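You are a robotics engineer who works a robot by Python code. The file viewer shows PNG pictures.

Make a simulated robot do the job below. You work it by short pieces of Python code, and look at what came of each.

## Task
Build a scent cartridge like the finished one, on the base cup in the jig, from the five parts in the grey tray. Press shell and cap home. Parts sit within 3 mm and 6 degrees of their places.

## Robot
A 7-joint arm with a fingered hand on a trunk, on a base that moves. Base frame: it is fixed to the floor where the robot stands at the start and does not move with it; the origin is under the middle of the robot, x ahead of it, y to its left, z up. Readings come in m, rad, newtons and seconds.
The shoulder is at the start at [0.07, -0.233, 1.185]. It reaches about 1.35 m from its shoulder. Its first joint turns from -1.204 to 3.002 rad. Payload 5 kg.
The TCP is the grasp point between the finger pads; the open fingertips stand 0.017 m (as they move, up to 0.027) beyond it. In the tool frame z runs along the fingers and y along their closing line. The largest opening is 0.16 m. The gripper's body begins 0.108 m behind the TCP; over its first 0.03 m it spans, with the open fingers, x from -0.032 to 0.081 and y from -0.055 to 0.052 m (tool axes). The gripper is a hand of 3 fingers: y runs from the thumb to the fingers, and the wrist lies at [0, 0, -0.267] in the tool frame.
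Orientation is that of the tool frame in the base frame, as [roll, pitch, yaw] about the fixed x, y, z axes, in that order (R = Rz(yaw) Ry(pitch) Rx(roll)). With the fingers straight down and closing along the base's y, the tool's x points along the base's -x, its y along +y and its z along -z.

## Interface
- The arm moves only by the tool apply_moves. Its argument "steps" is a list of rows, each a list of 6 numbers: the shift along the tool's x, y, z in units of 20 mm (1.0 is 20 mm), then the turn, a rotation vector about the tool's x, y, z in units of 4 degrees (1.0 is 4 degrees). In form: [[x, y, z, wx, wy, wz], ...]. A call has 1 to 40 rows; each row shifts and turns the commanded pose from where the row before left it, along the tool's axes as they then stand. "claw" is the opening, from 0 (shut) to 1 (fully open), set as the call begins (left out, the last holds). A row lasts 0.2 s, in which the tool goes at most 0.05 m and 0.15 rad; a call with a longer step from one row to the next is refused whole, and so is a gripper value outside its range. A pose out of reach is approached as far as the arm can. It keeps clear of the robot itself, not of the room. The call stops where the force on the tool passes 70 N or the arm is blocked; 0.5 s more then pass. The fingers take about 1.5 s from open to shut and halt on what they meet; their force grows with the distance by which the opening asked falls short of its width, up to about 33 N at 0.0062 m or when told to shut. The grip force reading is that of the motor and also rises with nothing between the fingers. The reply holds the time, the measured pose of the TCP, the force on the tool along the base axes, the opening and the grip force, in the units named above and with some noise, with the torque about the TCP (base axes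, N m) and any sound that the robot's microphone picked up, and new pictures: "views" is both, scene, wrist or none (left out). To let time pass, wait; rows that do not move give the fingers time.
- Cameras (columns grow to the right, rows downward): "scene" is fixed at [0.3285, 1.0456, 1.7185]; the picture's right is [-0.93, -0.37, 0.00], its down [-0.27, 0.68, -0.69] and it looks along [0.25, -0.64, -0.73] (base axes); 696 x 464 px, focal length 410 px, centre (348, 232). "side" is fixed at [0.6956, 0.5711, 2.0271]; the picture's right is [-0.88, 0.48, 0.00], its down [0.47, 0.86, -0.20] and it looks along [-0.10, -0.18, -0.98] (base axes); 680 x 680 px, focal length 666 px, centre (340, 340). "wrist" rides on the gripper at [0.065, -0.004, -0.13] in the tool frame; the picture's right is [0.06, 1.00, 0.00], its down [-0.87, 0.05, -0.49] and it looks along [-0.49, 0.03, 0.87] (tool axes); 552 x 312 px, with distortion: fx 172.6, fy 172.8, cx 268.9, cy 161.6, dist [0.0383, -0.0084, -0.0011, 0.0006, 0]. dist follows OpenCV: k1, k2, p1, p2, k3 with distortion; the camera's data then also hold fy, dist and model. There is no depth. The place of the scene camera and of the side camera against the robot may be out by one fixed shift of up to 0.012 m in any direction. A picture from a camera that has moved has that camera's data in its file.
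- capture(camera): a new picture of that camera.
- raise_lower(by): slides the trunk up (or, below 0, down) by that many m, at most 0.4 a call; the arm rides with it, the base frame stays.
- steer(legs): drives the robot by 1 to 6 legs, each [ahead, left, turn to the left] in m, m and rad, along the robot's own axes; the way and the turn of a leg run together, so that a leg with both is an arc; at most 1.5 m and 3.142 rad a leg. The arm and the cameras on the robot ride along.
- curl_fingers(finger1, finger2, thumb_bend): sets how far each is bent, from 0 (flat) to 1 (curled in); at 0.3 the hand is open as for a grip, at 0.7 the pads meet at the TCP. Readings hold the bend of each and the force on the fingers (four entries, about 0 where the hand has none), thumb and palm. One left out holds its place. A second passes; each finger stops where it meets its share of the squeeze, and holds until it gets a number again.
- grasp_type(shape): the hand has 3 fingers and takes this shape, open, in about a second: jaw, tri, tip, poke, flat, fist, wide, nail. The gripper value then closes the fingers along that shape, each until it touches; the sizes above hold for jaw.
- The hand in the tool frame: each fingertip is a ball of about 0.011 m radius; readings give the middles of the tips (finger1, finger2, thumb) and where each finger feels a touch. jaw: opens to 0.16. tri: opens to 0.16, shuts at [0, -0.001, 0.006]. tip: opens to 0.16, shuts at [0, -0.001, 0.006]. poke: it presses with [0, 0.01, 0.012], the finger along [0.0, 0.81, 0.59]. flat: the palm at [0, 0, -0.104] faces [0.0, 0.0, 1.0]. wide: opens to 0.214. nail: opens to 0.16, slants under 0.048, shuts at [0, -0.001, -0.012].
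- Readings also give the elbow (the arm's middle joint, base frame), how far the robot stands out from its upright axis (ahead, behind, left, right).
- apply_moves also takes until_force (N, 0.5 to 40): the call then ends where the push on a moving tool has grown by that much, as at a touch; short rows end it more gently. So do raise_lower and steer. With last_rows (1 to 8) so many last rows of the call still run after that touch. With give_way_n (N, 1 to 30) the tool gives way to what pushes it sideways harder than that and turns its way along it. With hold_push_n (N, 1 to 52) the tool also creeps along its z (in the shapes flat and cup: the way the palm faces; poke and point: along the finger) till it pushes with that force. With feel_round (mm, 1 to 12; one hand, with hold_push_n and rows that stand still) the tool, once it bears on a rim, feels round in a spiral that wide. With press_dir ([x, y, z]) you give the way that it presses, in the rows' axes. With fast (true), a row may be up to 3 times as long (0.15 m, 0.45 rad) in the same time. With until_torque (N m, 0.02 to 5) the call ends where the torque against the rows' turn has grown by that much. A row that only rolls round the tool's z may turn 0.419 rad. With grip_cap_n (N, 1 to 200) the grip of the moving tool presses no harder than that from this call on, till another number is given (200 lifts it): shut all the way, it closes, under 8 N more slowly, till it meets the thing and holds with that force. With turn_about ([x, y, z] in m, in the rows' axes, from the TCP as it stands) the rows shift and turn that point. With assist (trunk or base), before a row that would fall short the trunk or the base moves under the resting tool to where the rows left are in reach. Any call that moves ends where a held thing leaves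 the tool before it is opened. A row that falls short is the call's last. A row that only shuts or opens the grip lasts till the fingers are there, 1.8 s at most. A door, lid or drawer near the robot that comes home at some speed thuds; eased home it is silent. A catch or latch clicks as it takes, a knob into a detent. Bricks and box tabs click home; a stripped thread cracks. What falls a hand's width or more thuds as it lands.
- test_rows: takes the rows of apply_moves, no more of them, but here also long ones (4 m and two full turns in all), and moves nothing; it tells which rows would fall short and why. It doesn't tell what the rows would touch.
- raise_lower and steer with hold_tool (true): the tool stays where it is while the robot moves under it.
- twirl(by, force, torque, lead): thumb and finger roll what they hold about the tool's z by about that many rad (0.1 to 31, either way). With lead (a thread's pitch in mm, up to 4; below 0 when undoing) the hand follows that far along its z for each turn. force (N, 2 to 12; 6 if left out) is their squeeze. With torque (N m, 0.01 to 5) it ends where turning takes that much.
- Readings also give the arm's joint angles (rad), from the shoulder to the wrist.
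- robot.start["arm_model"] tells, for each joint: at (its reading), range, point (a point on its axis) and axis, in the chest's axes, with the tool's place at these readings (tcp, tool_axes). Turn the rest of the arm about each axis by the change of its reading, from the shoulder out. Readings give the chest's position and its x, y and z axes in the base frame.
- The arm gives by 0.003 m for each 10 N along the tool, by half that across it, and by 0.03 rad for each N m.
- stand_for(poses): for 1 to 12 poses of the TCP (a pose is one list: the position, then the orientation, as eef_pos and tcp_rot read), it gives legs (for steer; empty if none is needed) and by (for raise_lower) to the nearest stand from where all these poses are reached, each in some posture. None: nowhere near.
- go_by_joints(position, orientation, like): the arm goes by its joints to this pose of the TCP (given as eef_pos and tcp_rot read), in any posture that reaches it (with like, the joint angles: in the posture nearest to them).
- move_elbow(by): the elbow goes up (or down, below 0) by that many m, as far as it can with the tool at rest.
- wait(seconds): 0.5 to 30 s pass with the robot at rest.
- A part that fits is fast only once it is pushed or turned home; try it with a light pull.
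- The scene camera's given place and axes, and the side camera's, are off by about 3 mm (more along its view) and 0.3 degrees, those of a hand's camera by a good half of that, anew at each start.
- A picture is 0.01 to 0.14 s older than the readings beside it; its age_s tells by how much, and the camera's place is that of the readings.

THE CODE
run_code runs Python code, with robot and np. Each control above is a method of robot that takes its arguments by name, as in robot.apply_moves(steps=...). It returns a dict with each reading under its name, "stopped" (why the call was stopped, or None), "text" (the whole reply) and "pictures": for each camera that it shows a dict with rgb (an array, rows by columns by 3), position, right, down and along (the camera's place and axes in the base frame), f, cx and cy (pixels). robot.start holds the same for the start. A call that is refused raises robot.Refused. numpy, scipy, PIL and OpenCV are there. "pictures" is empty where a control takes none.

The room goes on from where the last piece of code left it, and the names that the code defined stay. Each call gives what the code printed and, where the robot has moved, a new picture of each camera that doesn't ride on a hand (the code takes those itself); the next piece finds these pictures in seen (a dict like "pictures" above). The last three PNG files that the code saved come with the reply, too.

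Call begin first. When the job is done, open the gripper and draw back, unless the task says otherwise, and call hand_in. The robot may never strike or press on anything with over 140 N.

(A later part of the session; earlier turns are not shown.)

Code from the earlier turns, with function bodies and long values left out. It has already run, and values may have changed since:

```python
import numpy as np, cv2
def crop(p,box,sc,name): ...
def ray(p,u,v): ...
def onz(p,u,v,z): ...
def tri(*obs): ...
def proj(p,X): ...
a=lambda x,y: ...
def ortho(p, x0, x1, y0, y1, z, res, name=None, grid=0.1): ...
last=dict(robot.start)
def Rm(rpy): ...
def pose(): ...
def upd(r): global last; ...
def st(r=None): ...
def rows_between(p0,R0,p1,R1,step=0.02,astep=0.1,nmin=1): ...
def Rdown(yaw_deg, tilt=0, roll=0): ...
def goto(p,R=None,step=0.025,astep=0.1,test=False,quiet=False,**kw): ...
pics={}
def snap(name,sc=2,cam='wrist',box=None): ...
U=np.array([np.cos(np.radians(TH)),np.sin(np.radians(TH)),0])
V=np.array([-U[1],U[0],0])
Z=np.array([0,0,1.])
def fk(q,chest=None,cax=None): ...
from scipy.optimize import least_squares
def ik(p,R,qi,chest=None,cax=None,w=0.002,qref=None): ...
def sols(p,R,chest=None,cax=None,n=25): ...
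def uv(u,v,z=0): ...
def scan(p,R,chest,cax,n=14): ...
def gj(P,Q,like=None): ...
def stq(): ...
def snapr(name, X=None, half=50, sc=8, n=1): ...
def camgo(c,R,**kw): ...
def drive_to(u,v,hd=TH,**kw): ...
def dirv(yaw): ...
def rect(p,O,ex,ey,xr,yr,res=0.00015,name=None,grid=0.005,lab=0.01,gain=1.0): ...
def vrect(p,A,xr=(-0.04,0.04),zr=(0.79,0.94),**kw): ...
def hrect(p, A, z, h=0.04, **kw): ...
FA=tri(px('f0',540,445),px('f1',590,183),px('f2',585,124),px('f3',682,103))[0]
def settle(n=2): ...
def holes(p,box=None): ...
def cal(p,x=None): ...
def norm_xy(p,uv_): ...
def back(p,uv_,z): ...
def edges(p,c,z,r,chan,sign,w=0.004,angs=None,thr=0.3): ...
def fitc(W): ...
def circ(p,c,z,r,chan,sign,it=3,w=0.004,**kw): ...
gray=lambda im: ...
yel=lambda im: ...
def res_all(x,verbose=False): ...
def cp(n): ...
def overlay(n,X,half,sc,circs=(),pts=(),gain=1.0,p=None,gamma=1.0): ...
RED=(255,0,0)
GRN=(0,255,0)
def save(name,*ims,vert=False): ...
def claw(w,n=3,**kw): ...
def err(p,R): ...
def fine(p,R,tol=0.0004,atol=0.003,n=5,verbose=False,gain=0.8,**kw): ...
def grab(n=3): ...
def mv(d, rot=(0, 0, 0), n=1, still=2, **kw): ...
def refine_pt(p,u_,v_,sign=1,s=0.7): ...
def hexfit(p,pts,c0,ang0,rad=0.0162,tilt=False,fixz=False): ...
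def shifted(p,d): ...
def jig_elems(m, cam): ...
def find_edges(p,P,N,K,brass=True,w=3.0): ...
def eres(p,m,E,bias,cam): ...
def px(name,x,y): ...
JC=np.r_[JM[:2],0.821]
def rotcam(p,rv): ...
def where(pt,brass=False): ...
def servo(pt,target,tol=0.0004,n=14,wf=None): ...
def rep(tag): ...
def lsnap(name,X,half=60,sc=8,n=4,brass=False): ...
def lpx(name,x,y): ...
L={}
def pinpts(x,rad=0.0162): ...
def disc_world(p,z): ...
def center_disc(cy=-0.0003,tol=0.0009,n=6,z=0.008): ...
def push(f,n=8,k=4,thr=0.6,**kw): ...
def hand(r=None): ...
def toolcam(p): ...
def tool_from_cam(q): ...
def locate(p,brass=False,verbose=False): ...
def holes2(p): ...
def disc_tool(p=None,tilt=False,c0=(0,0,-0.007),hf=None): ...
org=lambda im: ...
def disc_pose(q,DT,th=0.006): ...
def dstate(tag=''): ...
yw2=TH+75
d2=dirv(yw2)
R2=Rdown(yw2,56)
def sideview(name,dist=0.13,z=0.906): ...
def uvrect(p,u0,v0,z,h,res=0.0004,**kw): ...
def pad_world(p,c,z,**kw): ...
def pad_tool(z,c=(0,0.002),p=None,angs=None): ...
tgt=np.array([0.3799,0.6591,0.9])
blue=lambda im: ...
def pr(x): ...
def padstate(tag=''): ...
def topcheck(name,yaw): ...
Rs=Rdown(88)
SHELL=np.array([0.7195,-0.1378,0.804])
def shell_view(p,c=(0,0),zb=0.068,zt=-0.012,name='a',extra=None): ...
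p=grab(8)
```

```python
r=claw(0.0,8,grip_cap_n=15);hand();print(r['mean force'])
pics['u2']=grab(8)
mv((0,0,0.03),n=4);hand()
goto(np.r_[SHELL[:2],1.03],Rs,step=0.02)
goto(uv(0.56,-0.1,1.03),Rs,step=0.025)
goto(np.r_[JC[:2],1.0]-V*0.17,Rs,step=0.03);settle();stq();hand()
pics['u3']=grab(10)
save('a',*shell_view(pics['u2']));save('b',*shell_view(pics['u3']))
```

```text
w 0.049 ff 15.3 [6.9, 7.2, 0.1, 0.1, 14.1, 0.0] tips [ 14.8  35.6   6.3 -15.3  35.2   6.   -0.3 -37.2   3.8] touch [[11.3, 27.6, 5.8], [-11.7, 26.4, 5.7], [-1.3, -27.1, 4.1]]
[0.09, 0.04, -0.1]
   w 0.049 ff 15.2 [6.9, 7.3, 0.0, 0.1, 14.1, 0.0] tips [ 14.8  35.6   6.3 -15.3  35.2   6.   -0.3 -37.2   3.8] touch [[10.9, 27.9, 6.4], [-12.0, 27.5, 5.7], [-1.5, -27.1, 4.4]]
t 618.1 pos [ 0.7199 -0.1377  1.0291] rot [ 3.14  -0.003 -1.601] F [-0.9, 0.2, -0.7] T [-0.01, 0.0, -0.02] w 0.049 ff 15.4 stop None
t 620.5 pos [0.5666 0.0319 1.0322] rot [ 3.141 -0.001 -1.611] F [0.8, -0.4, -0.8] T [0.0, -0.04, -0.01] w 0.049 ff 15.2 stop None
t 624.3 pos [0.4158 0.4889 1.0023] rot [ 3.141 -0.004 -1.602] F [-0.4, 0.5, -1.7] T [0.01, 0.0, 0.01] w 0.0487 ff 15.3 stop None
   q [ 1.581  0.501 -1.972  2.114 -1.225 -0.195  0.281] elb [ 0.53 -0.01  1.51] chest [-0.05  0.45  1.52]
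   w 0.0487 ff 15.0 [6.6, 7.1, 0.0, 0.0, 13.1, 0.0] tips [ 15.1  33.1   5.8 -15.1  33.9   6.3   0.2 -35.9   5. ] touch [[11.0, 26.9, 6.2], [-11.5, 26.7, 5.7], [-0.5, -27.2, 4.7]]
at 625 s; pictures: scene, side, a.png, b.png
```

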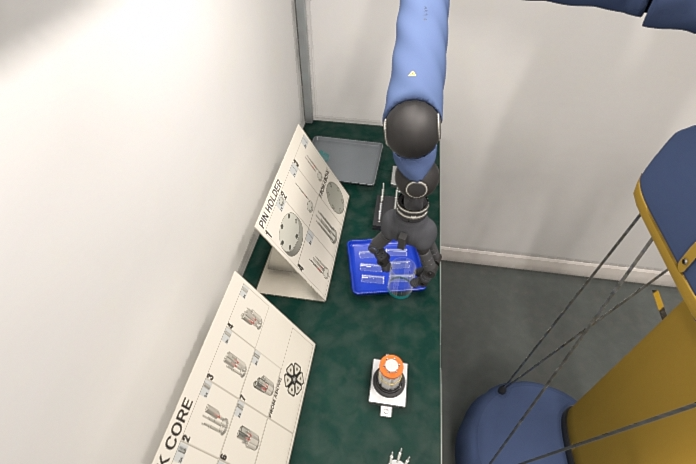

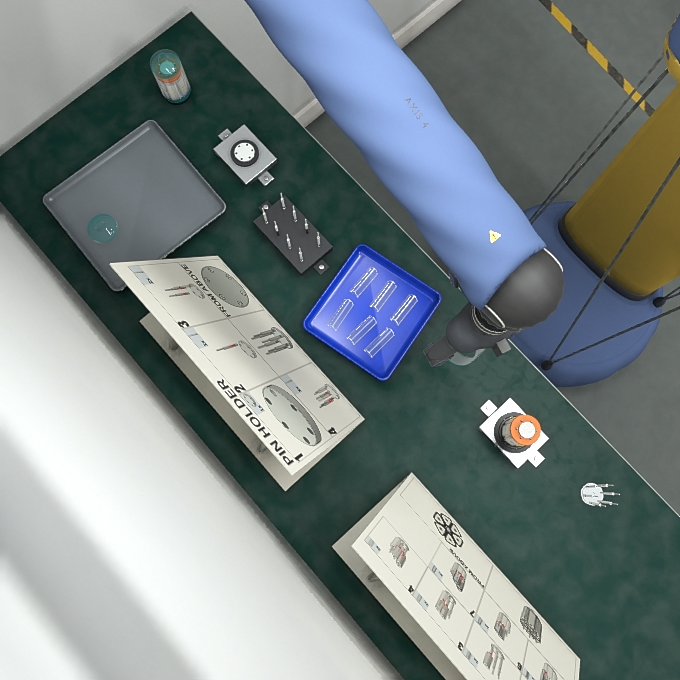

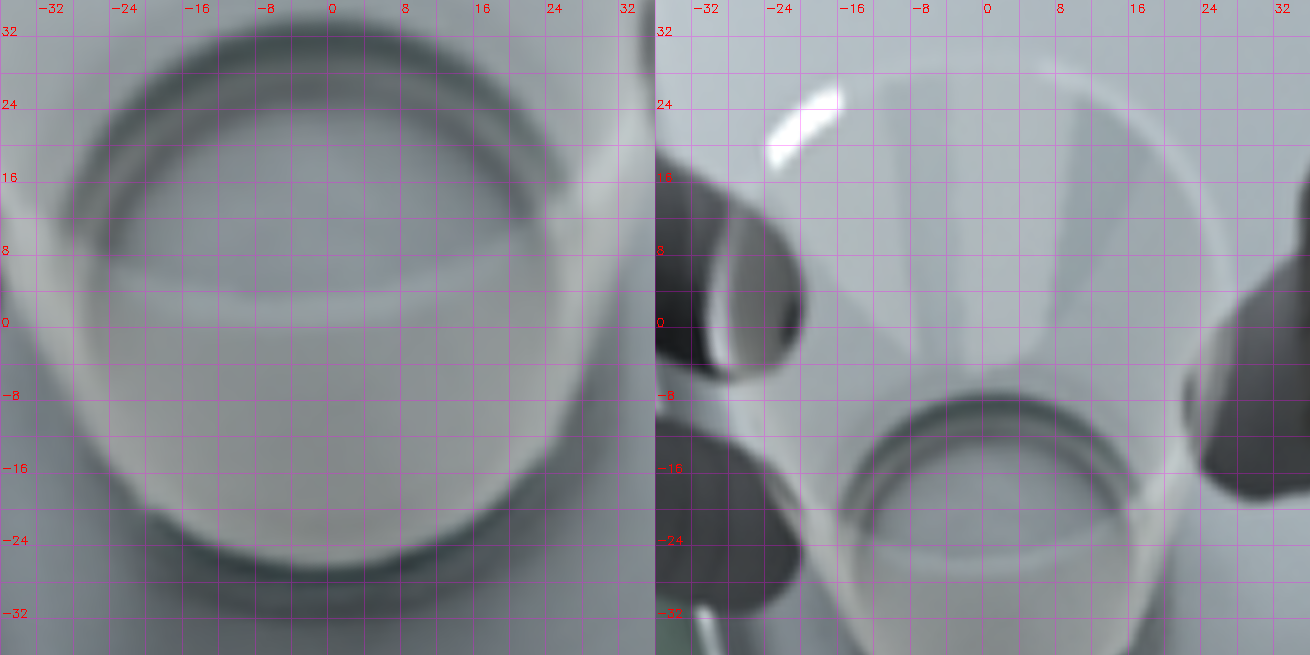

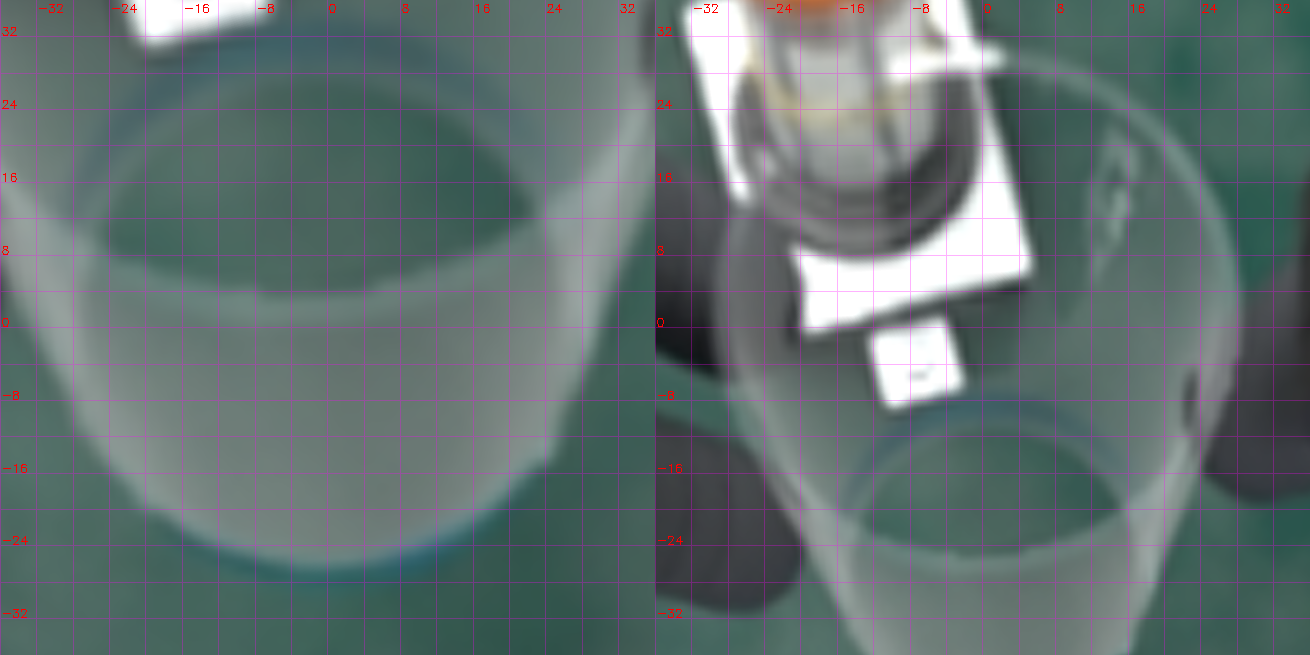

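```python
def fitc_r(W,r):
    rr=least_squares(lambda x:np.hypot(W[:,0]-x[0],W[:,1]-x[1])-r,[0,0],loss='soft_l1',f_scale=0.0003);return rr.x,np.std(rr.fun)
def shell_tool(p,zb=0.068,verbose=True):
    tc=toolcam(p);red=lambda im:im[...,0]
    e1=edges(tc,[0,0.001],zb,0.0263,red,1,w=0.003,angs=range(120,241,5));e2=edges(tc,[0,0.001],zb-0.007,0.0284,red,-1,w=0.003,angs=range(-45,46,5))
    e3=edges(tc,[-0.001,0.001],zb-0.080,0.0284,gray,-1,w=0.003,angs=range(190,275,5));e4=edges(tc,[-0.001,0.001],zb-0.080,0.0263,gray,1,w=0.003,angs=range(-35,36,5))
    for nm,e,z,r in (('far in',e1,zb,0.0263),('near out',e2,zb-0.007,0.0284),('top far out',e3,zb-0.08,0.0284),('top near in',e4,zb-0.08,0.0263)):
        x,sd=fitc_r(back(tc,e,z),r);print(nm,(x*1000).round(2),round(sd*1000,2),len(e))
mv(U*0.07-V*0.0,n=3);pics['u4']=grab(10)
shell_tool(pics['u3']);shell_tool(pics['u4'])
save('b',*shell_view(pics['u4']))
```

```text
far in [-0.64  0.55] 0.11 19
near out [-0.59  0.47] 0.12 19
top far out [-2.21  0.12] 0.94 17
top near in [-1.17  0.67] 0.14 15
far in [-0.61  0.52] 0.1 25
near out [-0.56  0.59] 0.14 19
top far out [-2.29  0.08] 0.1 17
top near in [-1.16  0.7 ] 0.15 15
at 626 s; pictures: scene, side, b.png
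```

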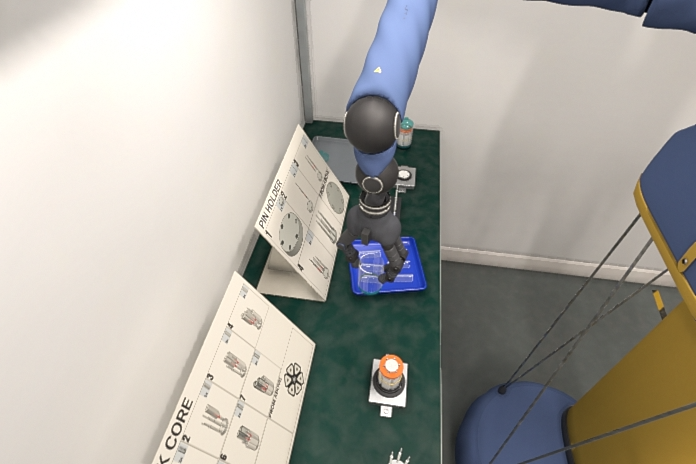

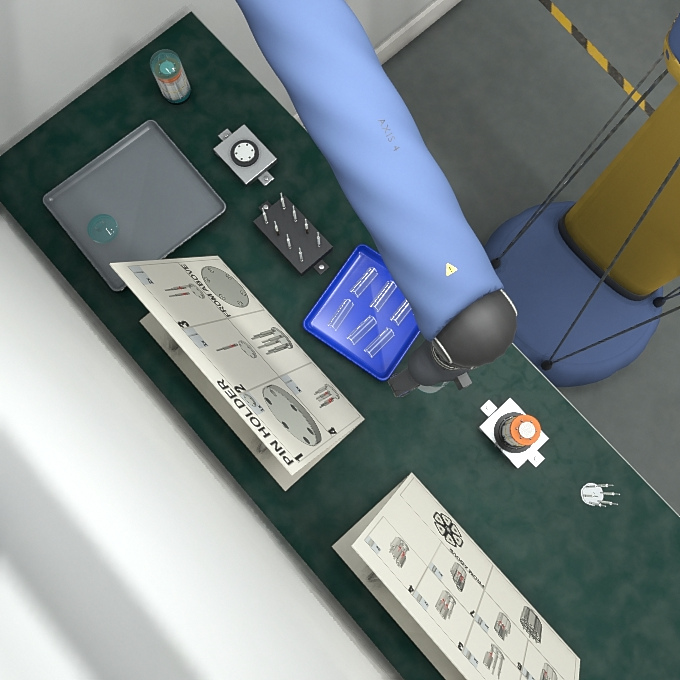

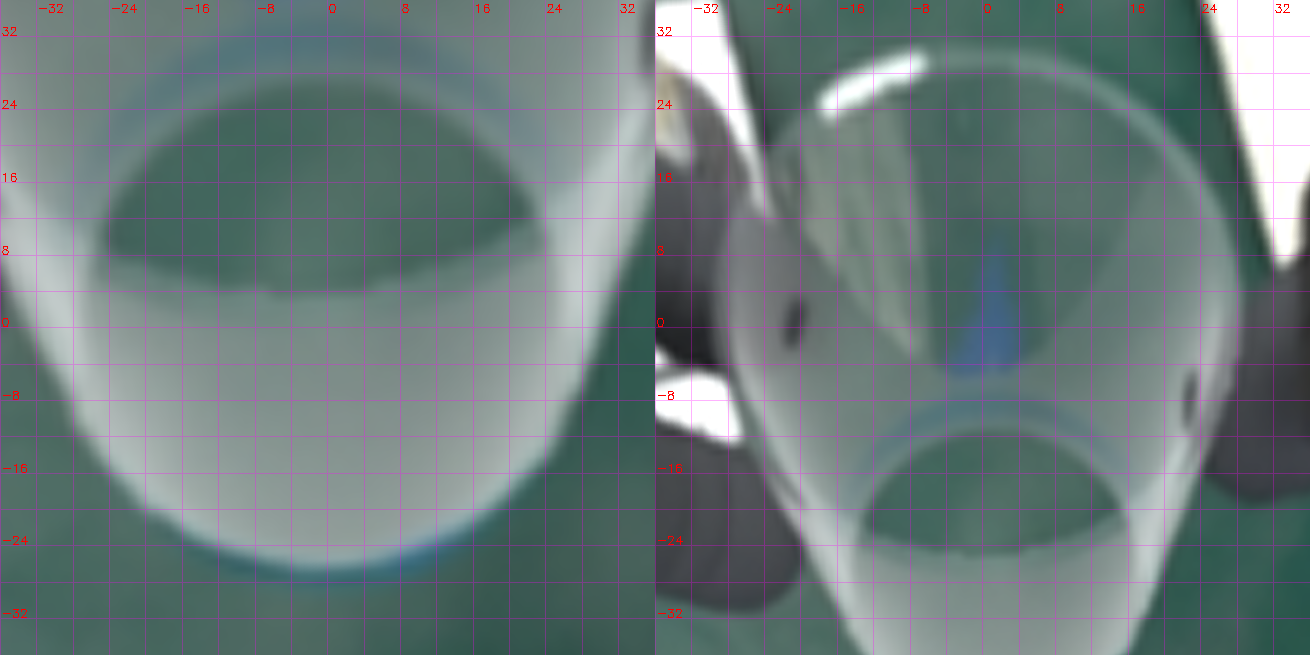

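```python
sb=np.array([-0.0006,0.00055,0.068])
goto(np.r_[JC[:2],1.0],Rs,step=0.025);settle()
W,q=where(sb);print(W,q['n'])
tgt=np.array([JC[0]+0.0006,JC[1]+0.0001,0.8945])
mv(np.r_[tgt[:2]-W[:2],0.903-W[2]],n=4)
def sstate(tag=''):
    q=locate(cal(grab(3)));P,R=q['tcp'];W=P+R@sb
    try:
        dc=circ(q,tgt[:2],0.8945,0.0255,org,-1,w=0.002,it=2,angs=range(10,171,6));d=(W[:2]-dc[0][:2])*1000;rr=dc[0][2]*1000
    except Exception as ex: d=np.zeros(2);rr=0
    print(tag,'off',((W-tgt)*1000).round(2),'vs disc',d.round(2),round(rr,2),'F',last.get('mean force'),'T',last['ft_torque'],'tilt',(R[:2,2]*1000).round(1),q['n'],round(q['sd'],2));return W,q
W,q=sstate()
save('a',overlay('_',W,(60,60),8,p=q,circs=[(W,W[2],0.0263,GRN),(tgt,0.8945,0.0255,RED)]))
```

```text
t 628.4 pos [0.3804 0.6593 0.9979] rot [ 3.141 -0.003 -1.603] F [-0.2, 0.8, -0.1] T [0.01, 0.0, 0.03] w 0.0484 ff 15.2 stop None
[0.3804 0.6594 0.9303] 89
 off [-0.52  0.71  8.26] vs disc [-0.9  0.7] 25.28 F [0.19, 0.59, -0.22] T [0.01, 0.0, 0.0] tilt [-2.9 -3.5] 87 0.13
at 630 s; pictures: scene, side, a.png
```

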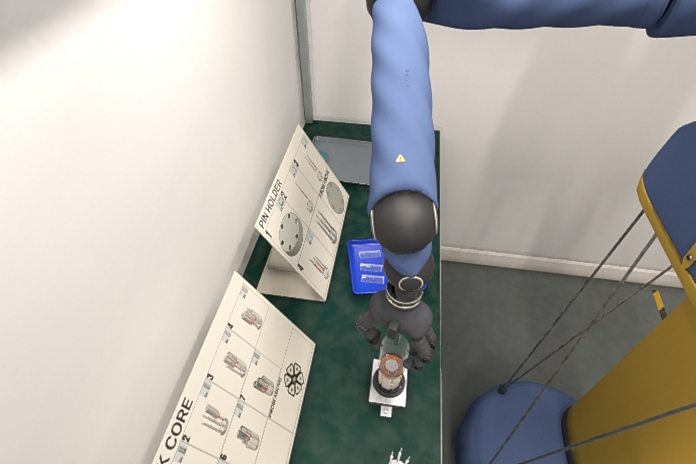

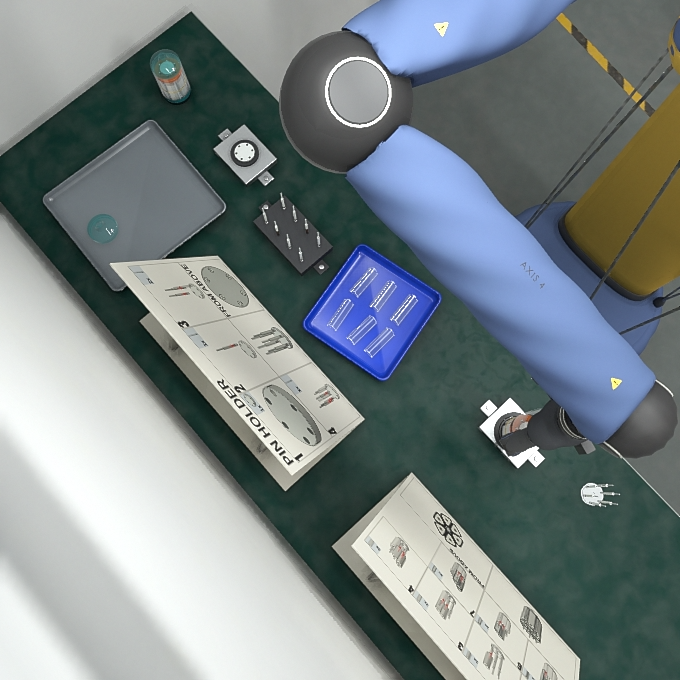

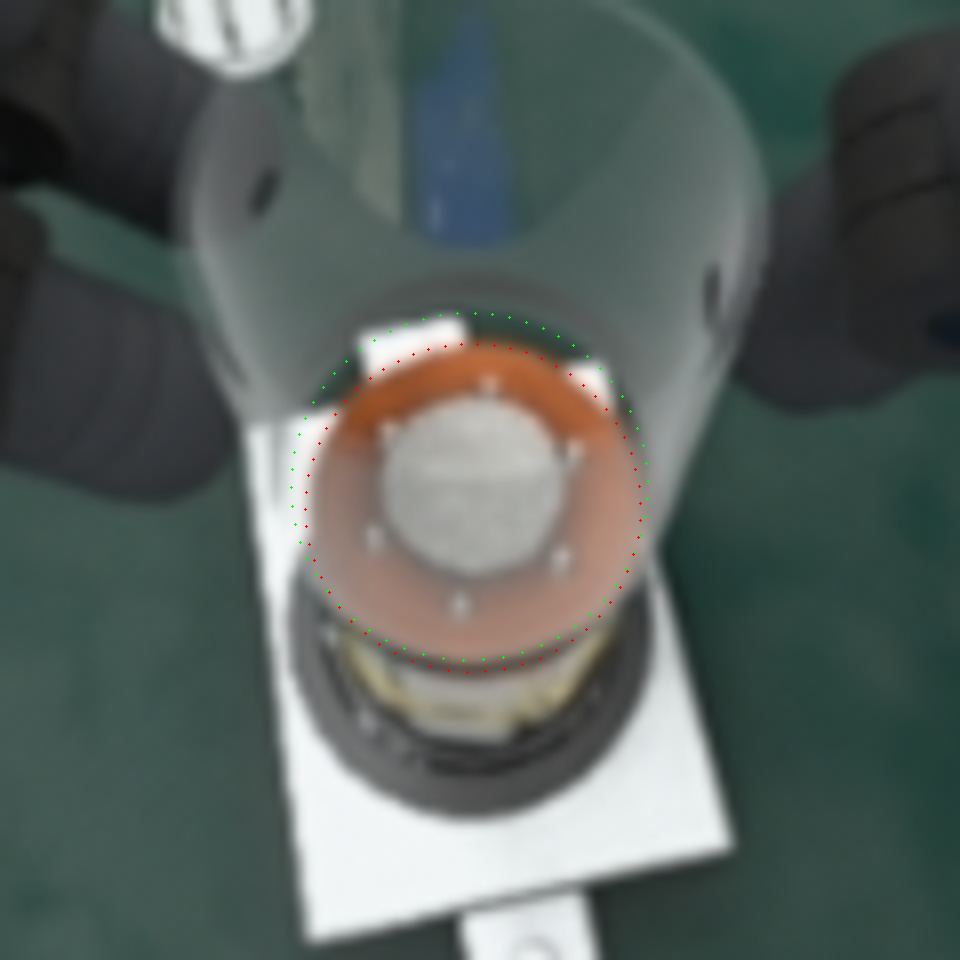

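```python
tgt[:2]=JC[:2]+[0.0007,0.0001]
for i in range(10):
    e=tgt+Z*0.002-W
    if np.linalg.norm(e[:2])<0.0004 and abs(e[2])<0.0012:break
    d=e*np.array([0.6,0.6,0.9])
    if np.linalg.norm(d)<0.001: d=d+Z*0.001*(1 if e[2]>0 else -1)
    mv(d,still=4);W,q=sstate()
    if last['mean force'][2]>1:break
print('down')
for i in range(5):
    if last['mean force'][2]>1 or last['stopped']:break
    e=tgt-W;mv(np.r_[e[:2]*0.4,-0.002],still=5);W,q=sstate()
save('a',overlay('_',W,(60,60),8,p=q))
```

```text
off [0.11 1.14 3.41] vs disc [0.04 1.09] 25.13 F [0.23, 0.14, -0.01] T [0.01, 0.0, 0.0] tilt [-1.1 -2.2] 84 0.11
 off [-0.71  0.43  1.98] vs disc [-1.13  0.38] 24.97 F [-0.24, -0.02, -0.52] T [-0.02, 0.04, 0.0] tilt [-2.8 -1.3] 84 0.12
 off [-0.85  0.33  2.79] vs disc [-1.05  0.14] 24.97 F [-0.28, -0.01, -0.17] T [0.01, 0.01, 0.03] tilt [-1.4 -2.2] 84 0.12
 off [-0.83  0.24  1.8 ] vs disc [-1.04  0.39] 25.16 F [-0.05, -0.13, -0.51] T [0.02, 0.02, 0.02] tilt [-1.7 -2.9] 84 0.13
 off [-0.89 -0.14  1.33] vs disc [-1.1  -0.31] 24.85 F [0.03, 0.1, -0.37] T [0.0, 0.01, -0.01] tilt [-1.7 -3.1] 84 0.14
 off [0.14 0.03 3.01] vs disc [-0.08 -0.1 ] 24.9 F [-0.32, -0.05, -0.21] T [0.0, 0.01, 0.01] tilt [-1.9 -1.5] 83 0.13
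down
 off [-0.01 -0.41  1.6 ] vs disc [-0.21 -0.27] 24.93 F [-0.13, -0.04, -0.21] T [0.03, 0.0, 0.03] tilt [-1.4 -0.8] 82 0.11
 off [-0.43  0.38 -0.02] vs disc [-0.72  0.43] 24.87 F [0.03, 0.17, -0.31] T [0.05, 0.04, 0.01] tilt [-0.6 -1.6] 81 0.12
 off [ 0.43  0.79 -1.49] vs disc [0.42 1.21] 24.87 F [-0.34, 0.19, 1.62] T [-0.02, 0.04, 0.03] tilt [-3.7 -4.1] 83 0.13
at 641 s; pictures: scene, side, a.png
```

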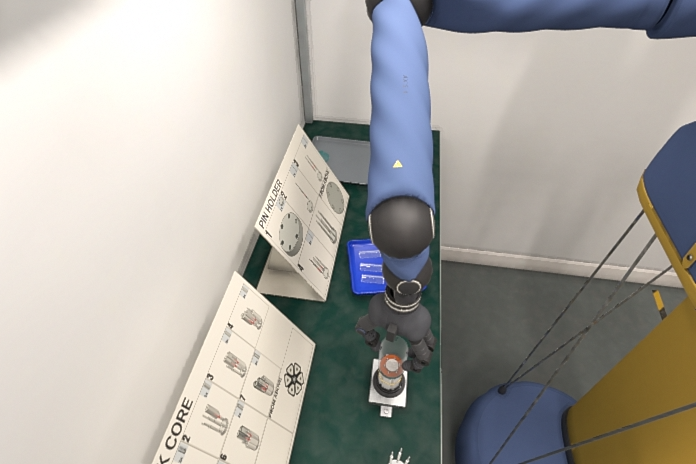

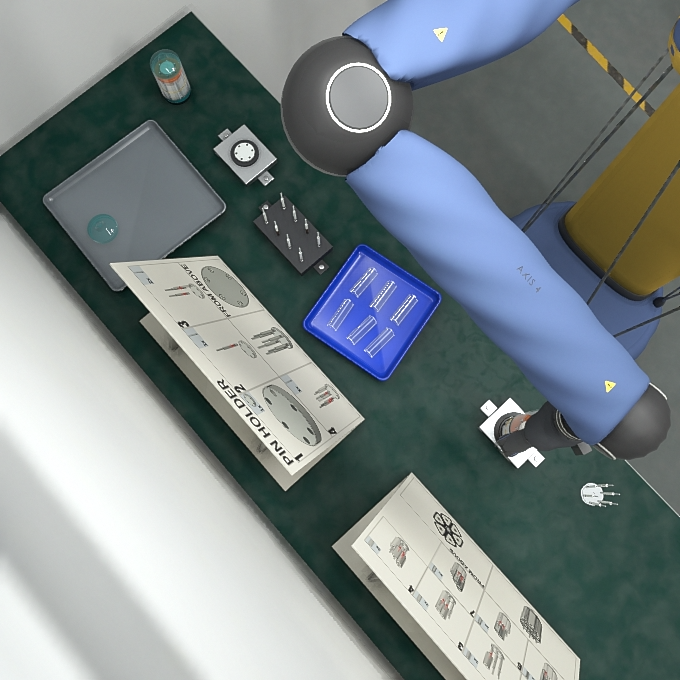

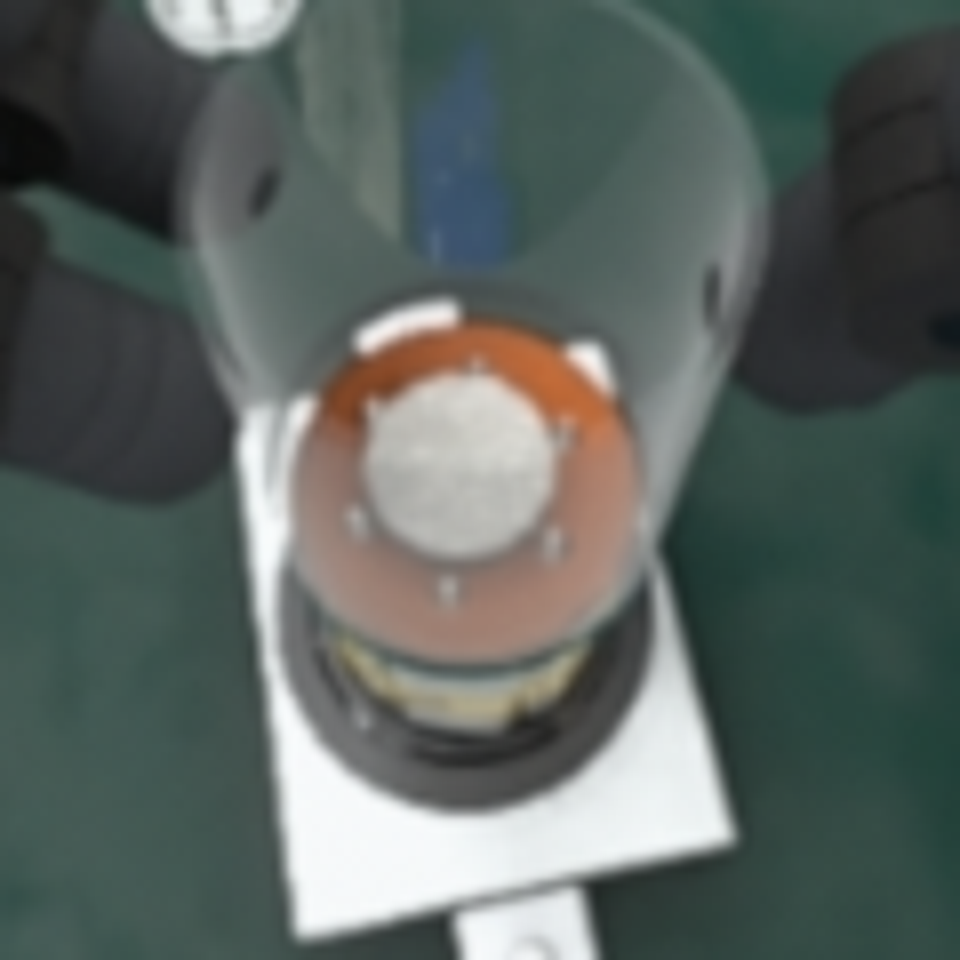

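```python
tgt[:2]=JC[:2]+[0.0007,-0.0002]
for i in range(14):
    e=tgt-W;f=last['mean force'][2]
    if f>0.7: d=np.r_[e[:2]*0.7,0.0015]
    elif np.linalg.norm(e[:2])>0.0007 and e[2]<0.0005: d=np.r_[e[:2]*0.7,0.0]; d=d*max(1,0.001/np.linalg.norm(d))
    else: d=np.r_[e[:2]*0.4,-0.0018]
    mv(d,still=5);W,q=sstate()
    if W[2]<tgt[2]-0.005 or last['stopped']:break
save('a',overlay('_',W,(60,60),8,p=q))
```

```text
off [ 0.93 -0.09 -0.83] vs disc [-0.13 -0.06] 24.67 F [0.23, -0.02, -0.59] T [0.01, 0.03, -0.04] tilt [-2.1 -1.8] 80 0.13
 off [ 0.57  0.67 -3.02] vs disc [-0.36  0.13] 24.94 F [0.0, 0.0, 0.05] T [0.01, -0.03, 0.0] tilt [-2.8 -3.3] 80 0.13
 off [ 0.18 -0.36 -4.46] vs disc [-0.67 -1.08] 24.89 F [0.02, -0.09, -0.63] T [-0.01, -0.02, 0.0] tilt [-1.5 -2. ] 78 0.13
 off [ 0.22 -0.61 -6.03] vs disc [-0.72 -1.45] 24.97 F [-0.03, -0.02, -0.29] T [0.02, -0.01, -0.02] tilt [-2.5 -1. ] 78 0.12
at 648 s; pictures: scene, side, a.png
```

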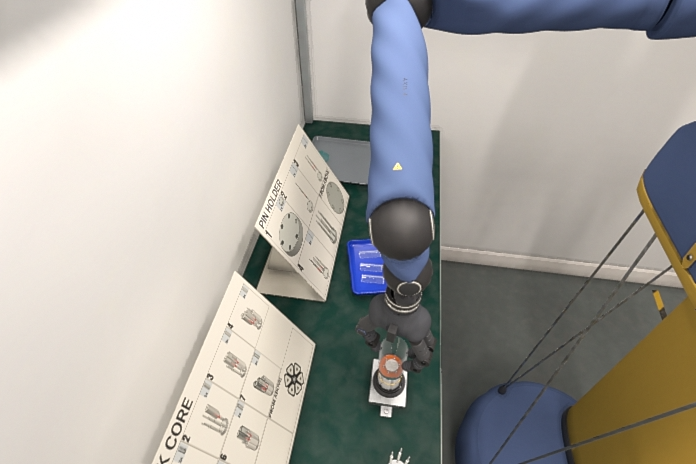

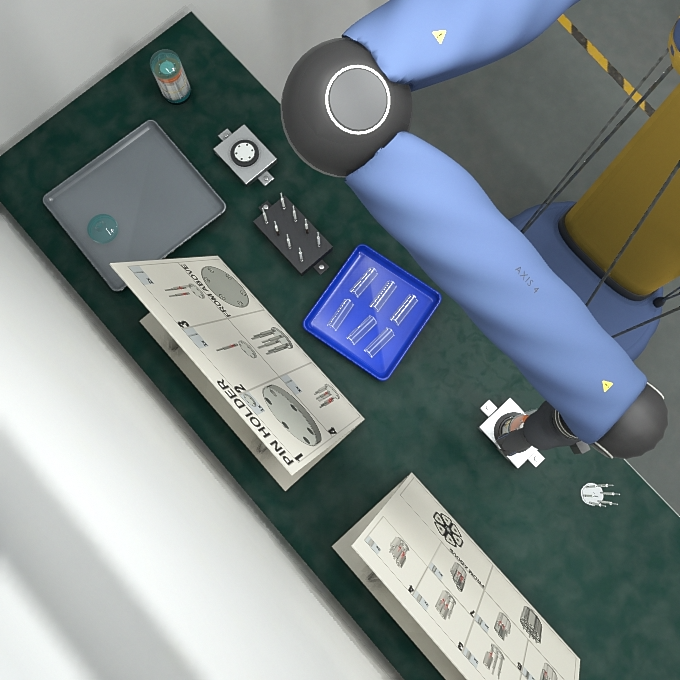

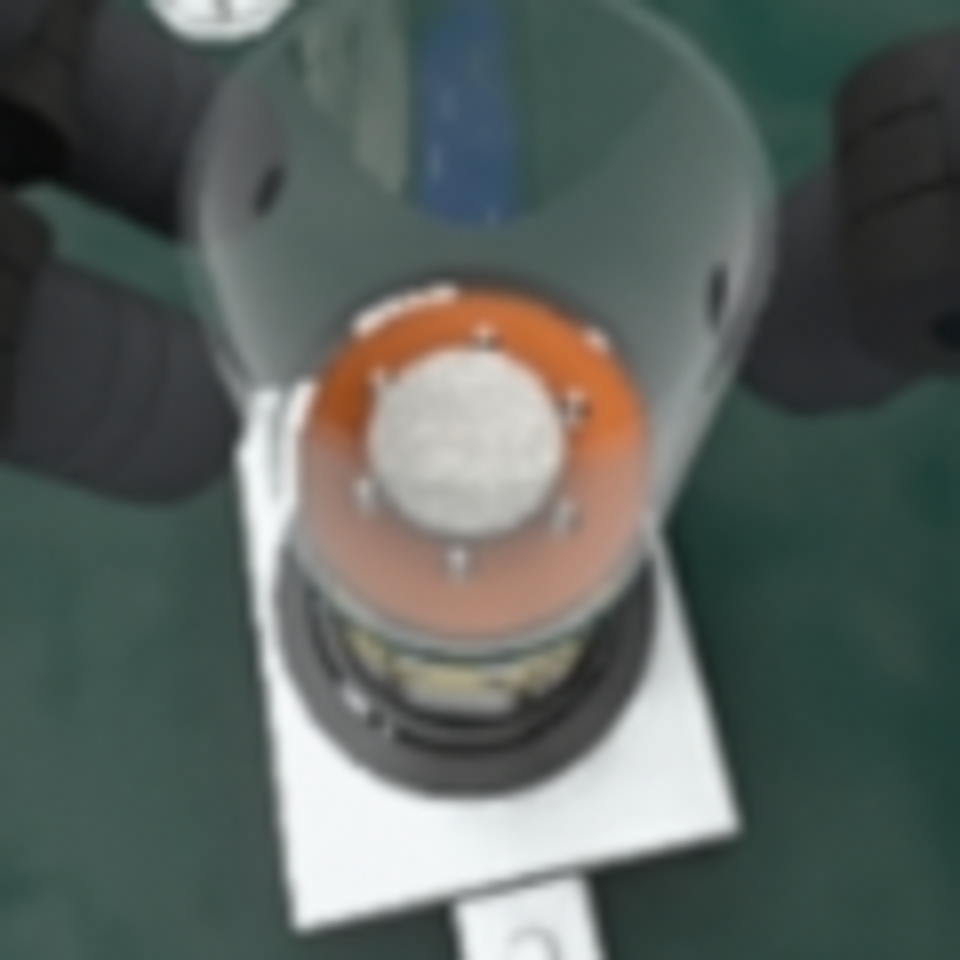

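```python
pics['u5']=grab(10);hand()
shell_tool(pics['u5'])
save('a',np.hstack(shell_view(pics['u4'])),np.hstack(shell_view(pics['u5'])),vert=True)
```

```text
w 0.0484 ff 15.1 [6.5, 8.2, 0.0, 0.1, 13.8, 0.0] tips [ 15.1  33.1   5.8 -15.1  33.9   6.3   0.2 -35.9   5. ] touch [[10.7, 26.1, 6.3], [-11.9, 25.8, 5.8], [-1.8, -27.1, 5.1]]
far in [0.18 6.45] 1.45 14
near out [-1.9   0.46] 1.49 19
top far out [-2.3  -0.66] 0.12 17
top near in [-1.32  1.55] 1.46 10
at 648 s; pictures: a.png
```

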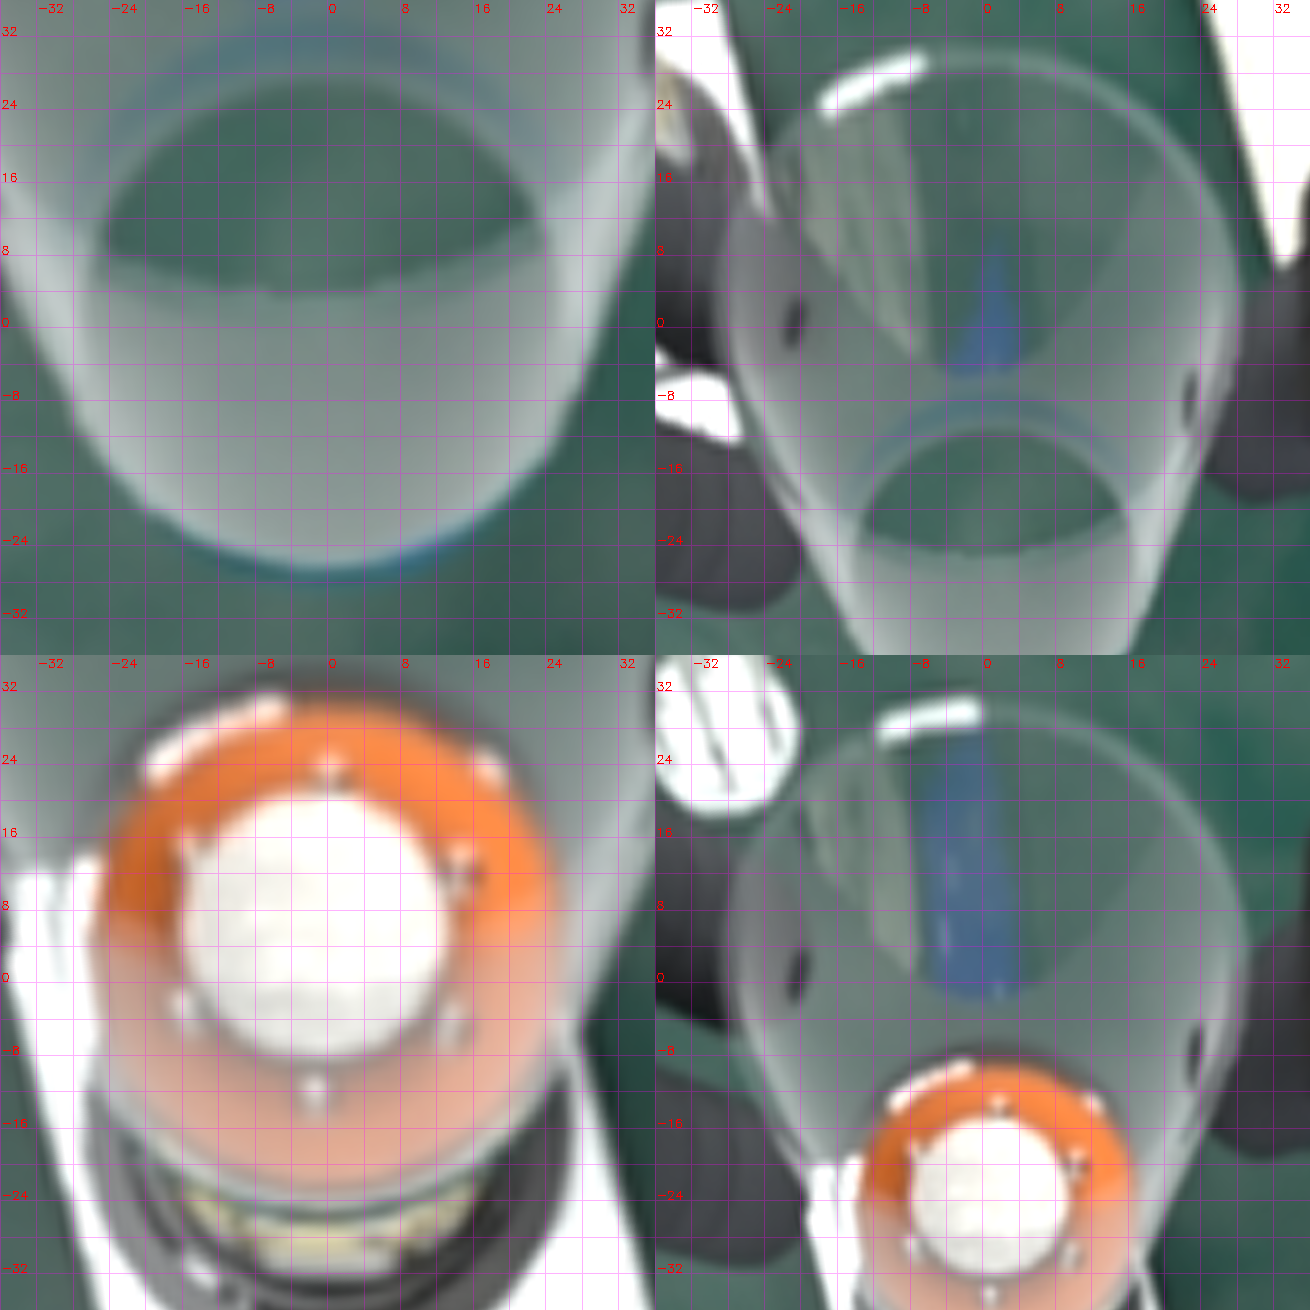

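```python
sb=np.array([-0.0020,0.0003,0.068]);tgt[:2]=JC[:2]+[0.0005,0.0]
def sstate(tag=''):
    q=locate(cal(grab(3)));P,R=q['tcp'];W=P+R@sb
    try:
        dc=circ(q,tgt[:2],0.8945,0.0255,org,-1,w=0.002,it=2,angs=range(10,171,6));d=(dc[0][:2]-JC[:2])*1000;rr=dc[0][2]*1000
    except Exception as ex: d=np.zeros(2);rr=0
    print(tag,'shell',((W-JC)[:2]*1000).round(2),round(W[2],4),'disc',d.round(2),round(rr,2),'F',last.get('mean force'),'T',last['ft_torque'],q['n'],round(q['sd'],2));return W,q
W,q=sstate()
for i in range(14):
    e=tgt-W;mv(np.r_[e[:2]*0.4,-0.004],n=2,still=4,until_force=2.5);W,q=sstate()
    if last['stopped'] or (last.get('mean force') or last['force'])[2]>1.0 or W[2]<0.839:break
print(last['stopped'])
pics['u6']=grab(8)
save('a',overlay('_',W+Z*0.03,(65,65),7,p=q),*shell_view(pics['u6'])[:1])
```

```text
shell [1.2  0.58] 0.8884 disc [1.58 0.63] 24.93 F [-0.03, -0.02, -0.29] T [0.02, -0.01, -0.02] 77 0.11
 shell [0.51 0.08] 0.8841 disc [0.62 0.71] 25.1 F [-0.12, 0.45, -0.3] T [0.0, 0.03, 0.0] 74 0.11
 shell [-0.23 -0.36] 0.8801 disc [-0.09  0.16] 25.15 F [-0.14, -0.12, -0.52] T [0.0, 0.0, 0.0] 72 0.11
 shell [-0.33  0.49] 0.8755 disc [-0.11 -0.11] 25.31 F [0.04, 0.17, -0.48] T [0.01, 0.01, 0.0] 74 0.09
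 shell [0.63 0.7 ] 0.8717 disc [0.05 0.3 ] 25.09 F [0.13, -0.07, 0.14] T [0.01, 0.01, -0.02] 73 0.09
 shell [1.29 0.95] 0.8677 disc [0.21 0.19] 25.26 F [-0.13, -0.04, -0.4] T [0.0, -0.02, 0.01] 73 0.1
 shell [ 0.35 -0.41] 0.8645 disc [ 0.26 -0.49] 25.32 F [0.06, 0.27, -0.16] T [-0.01, 0.0, 0.0] 73 0.11
 shell [0.81 0.49] 0.8604 disc [ 0.38 -0.34] 25.13 F [0.0, 0.16, -0.41] T [0.0, -0.02, -0.01] 72 0.11
 shell [ 0.19 -0.13] 0.8559 disc [ 0.12 -0.71] 25.31 F [0.3, 0.2, -0.29] T [0.01, -0.02, 0.02] 71 0.1
 shell [ 0.3  -0.21] 0.8518 disc [ 0.32 -0.57] 25.06 F [-0.29, 0.01, -0.53] T [0.0, -0.01, -0.04] 72 0.12
 shell [-0.28  0.92] 0.8482 disc [ 0.04 -0.3 ] 25.13 F [0.04, 0.08, -0.36] T [-0.03, 0.0, -0.01] 72 0.12
 shell [0.59 0.54] 0.8444 disc [ 0.09 -0.07] 24.91 F [0.15, 0.28, -0.44] T [0.02, 0.02, -0.01] 71 0.11
 shell [-0.21  0.18] 0.8401 disc [ 0.05 -0.21] 24.99 F [-0.16, 0.24, -0.35] T [-0.01, 0.0, 0.03] 68 0.1
 shell [0.31 0.31] 0.8365 disc [ 0.06 -0.01] 24.98 F [0.18, 0.14, -0.28] T [0.0, 0.0, 0.01] 70 0.11
None
at 666 s; pictures: scene, side, a.png
```

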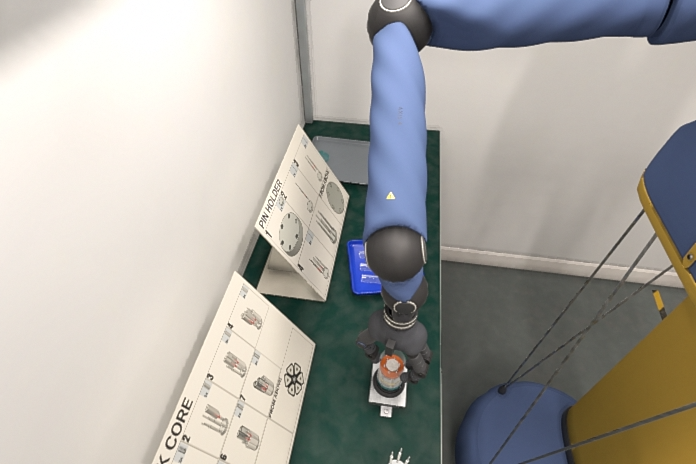

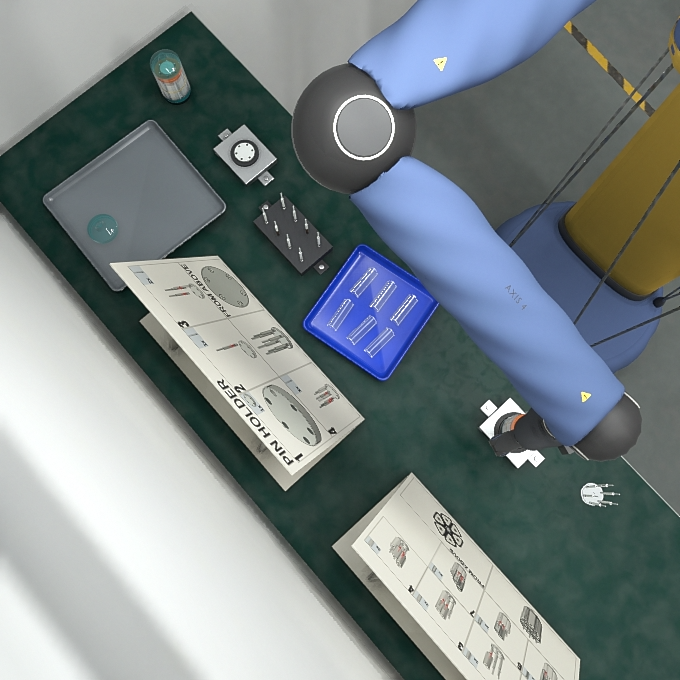

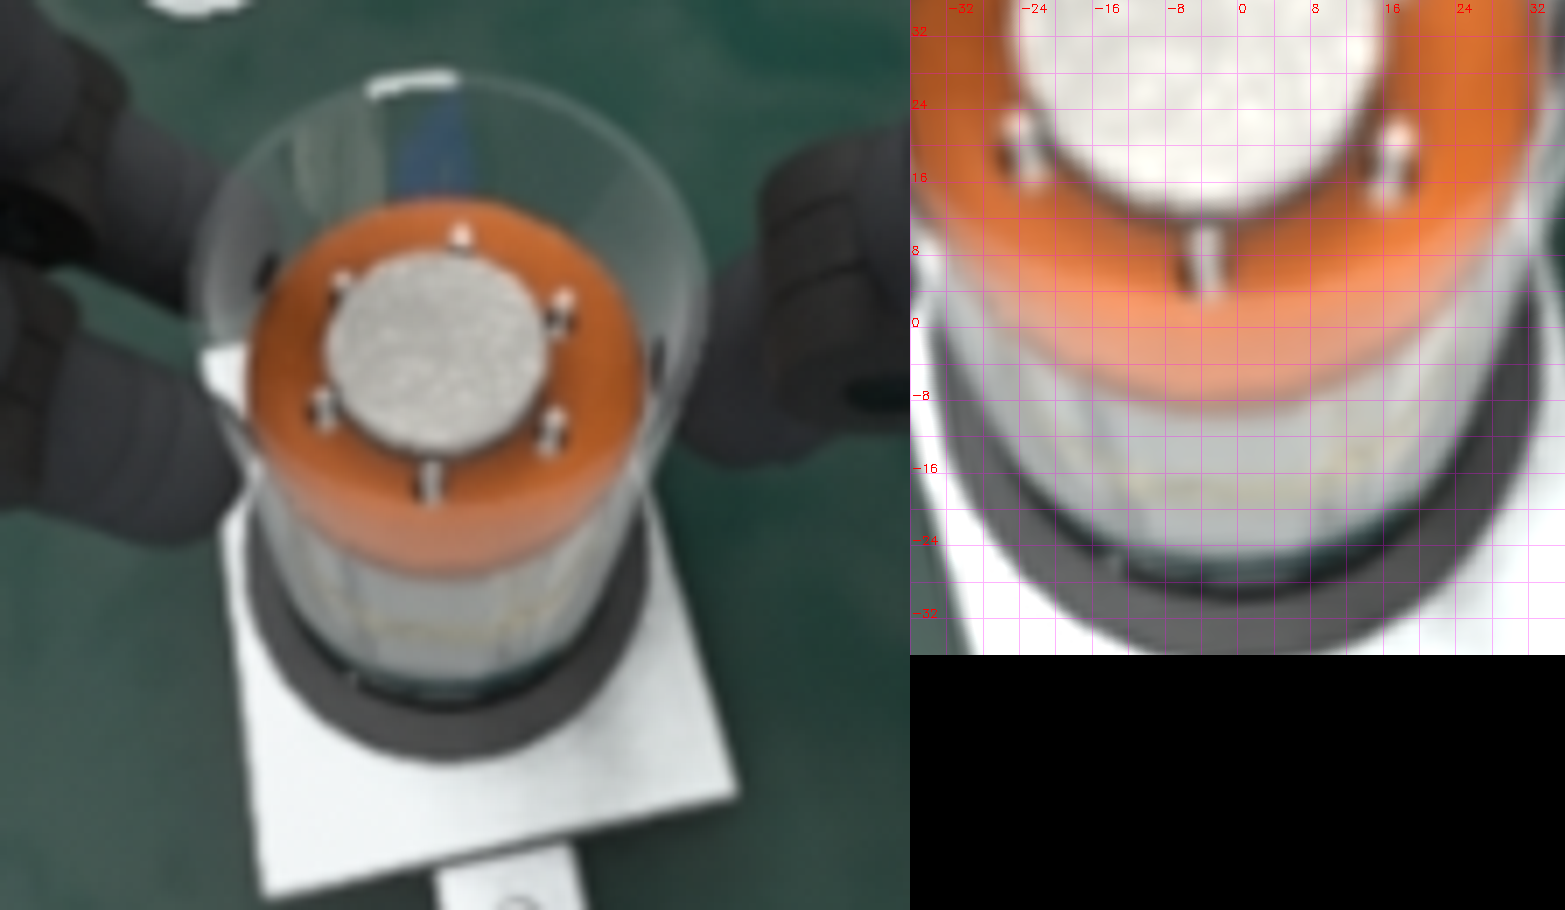

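```python
def sounds(r):
    for l in r['text'].split('\n'):
        k=l.split(':')[0]
        if k not in ('time_s','eef_pos','tcp_rot','force','mean force','ft_torque','width','finger_force','shape','bend','finger forces','fingertips','touch','joint angles','elbow',"joints allow a turn about the tool's z of",'trunk travel left (down, up)','robot x, y, heading','stands out','chest position','chest axes'): print('   >>',l)
tgt[:2]=JC[:2]+[0.0003,0.0]
for i in range(8):
    e=tgt-W;r=mv(np.r_[e[:2]*0.4,-0.0018],still=4);sounds(r);W,q=sstate()
    if last['stopped'] or last['mean force'][2]>1.0:break
r=upd(robot.apply_moves(steps=[[0]*6]*10,hold_push_n=5));sounds(r);W,q=sstate();hand()
save('a',overlay('_',W+Z*0.03,(65,65),7,p=q))
```

```text
shell [ 0.52 -0.73] 0.8343 disc [ 0.23 -0.65] 25.09 F [0.14, 0.13, -0.32] T [-0.03, 0.02, -0.01] 69 0.1
 shell [0.06 0.05] 0.8334 disc [ 0.17 -0.7 ] 25.23 F [-0.35, 0.47, -0.09] T [-0.01, 0.02, 0.0] 70 0.11
 shell [ 0.3  -0.95] 0.831 disc [ 0.05 -0.96] 25.19 F [0.15, 0.28, -0.21] T [-0.03, 0.01, -0.01] 68 0.09
 shell [-0.14 -0.04] 0.8298 disc [ 0.16 -0.92] 25.2 F [0.08, -0.28, -0.1] T [0.02, 0.02, 0.02] 69 0.09
 shell [-0.23 -0.09] 0.8278 disc [ 0.05 -1.05] 25.39 F [-0.08, 0.15, -0.5] T [-0.02, 0.01, -0.03] 70 0.11
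 shell [-0.04 -0.21] 0.825 disc [-0.42 -1.61] 25.36 F [0.69, 0.01, -0.08] T [0.0, -0.03, -0.04] 68 0.1
 shell [0.63 0.31] 0.8237 disc [-0.03 -1.1 ] 25.3 F [-0.34, 0.72, 2.62] T [0.02, -0.01, 0.0] 66 0.09
   >> heard: snap
 shell [0.52 0.72] 0.8236 disc [ 0.04 -0.75] 25.29 F [0.0, 0.6, 4.48] T [-0.05, -0.01, 0.05] 67 0.09
   w 0.0478 ff 15.1 [7.9, 8.2, 0.1, 0.0, 14.8, 0.0] tips [ 15.1  33.1   5.8 -15.1  33.9   6.3   0.2 -35.9   5. ] touch [[11.2, 26.8, 6.1], [-12.4, 26.3, 6.1], [-0.9, -27.1, 5.4]]
at 676 s; pictures: scene, side, a.png
```

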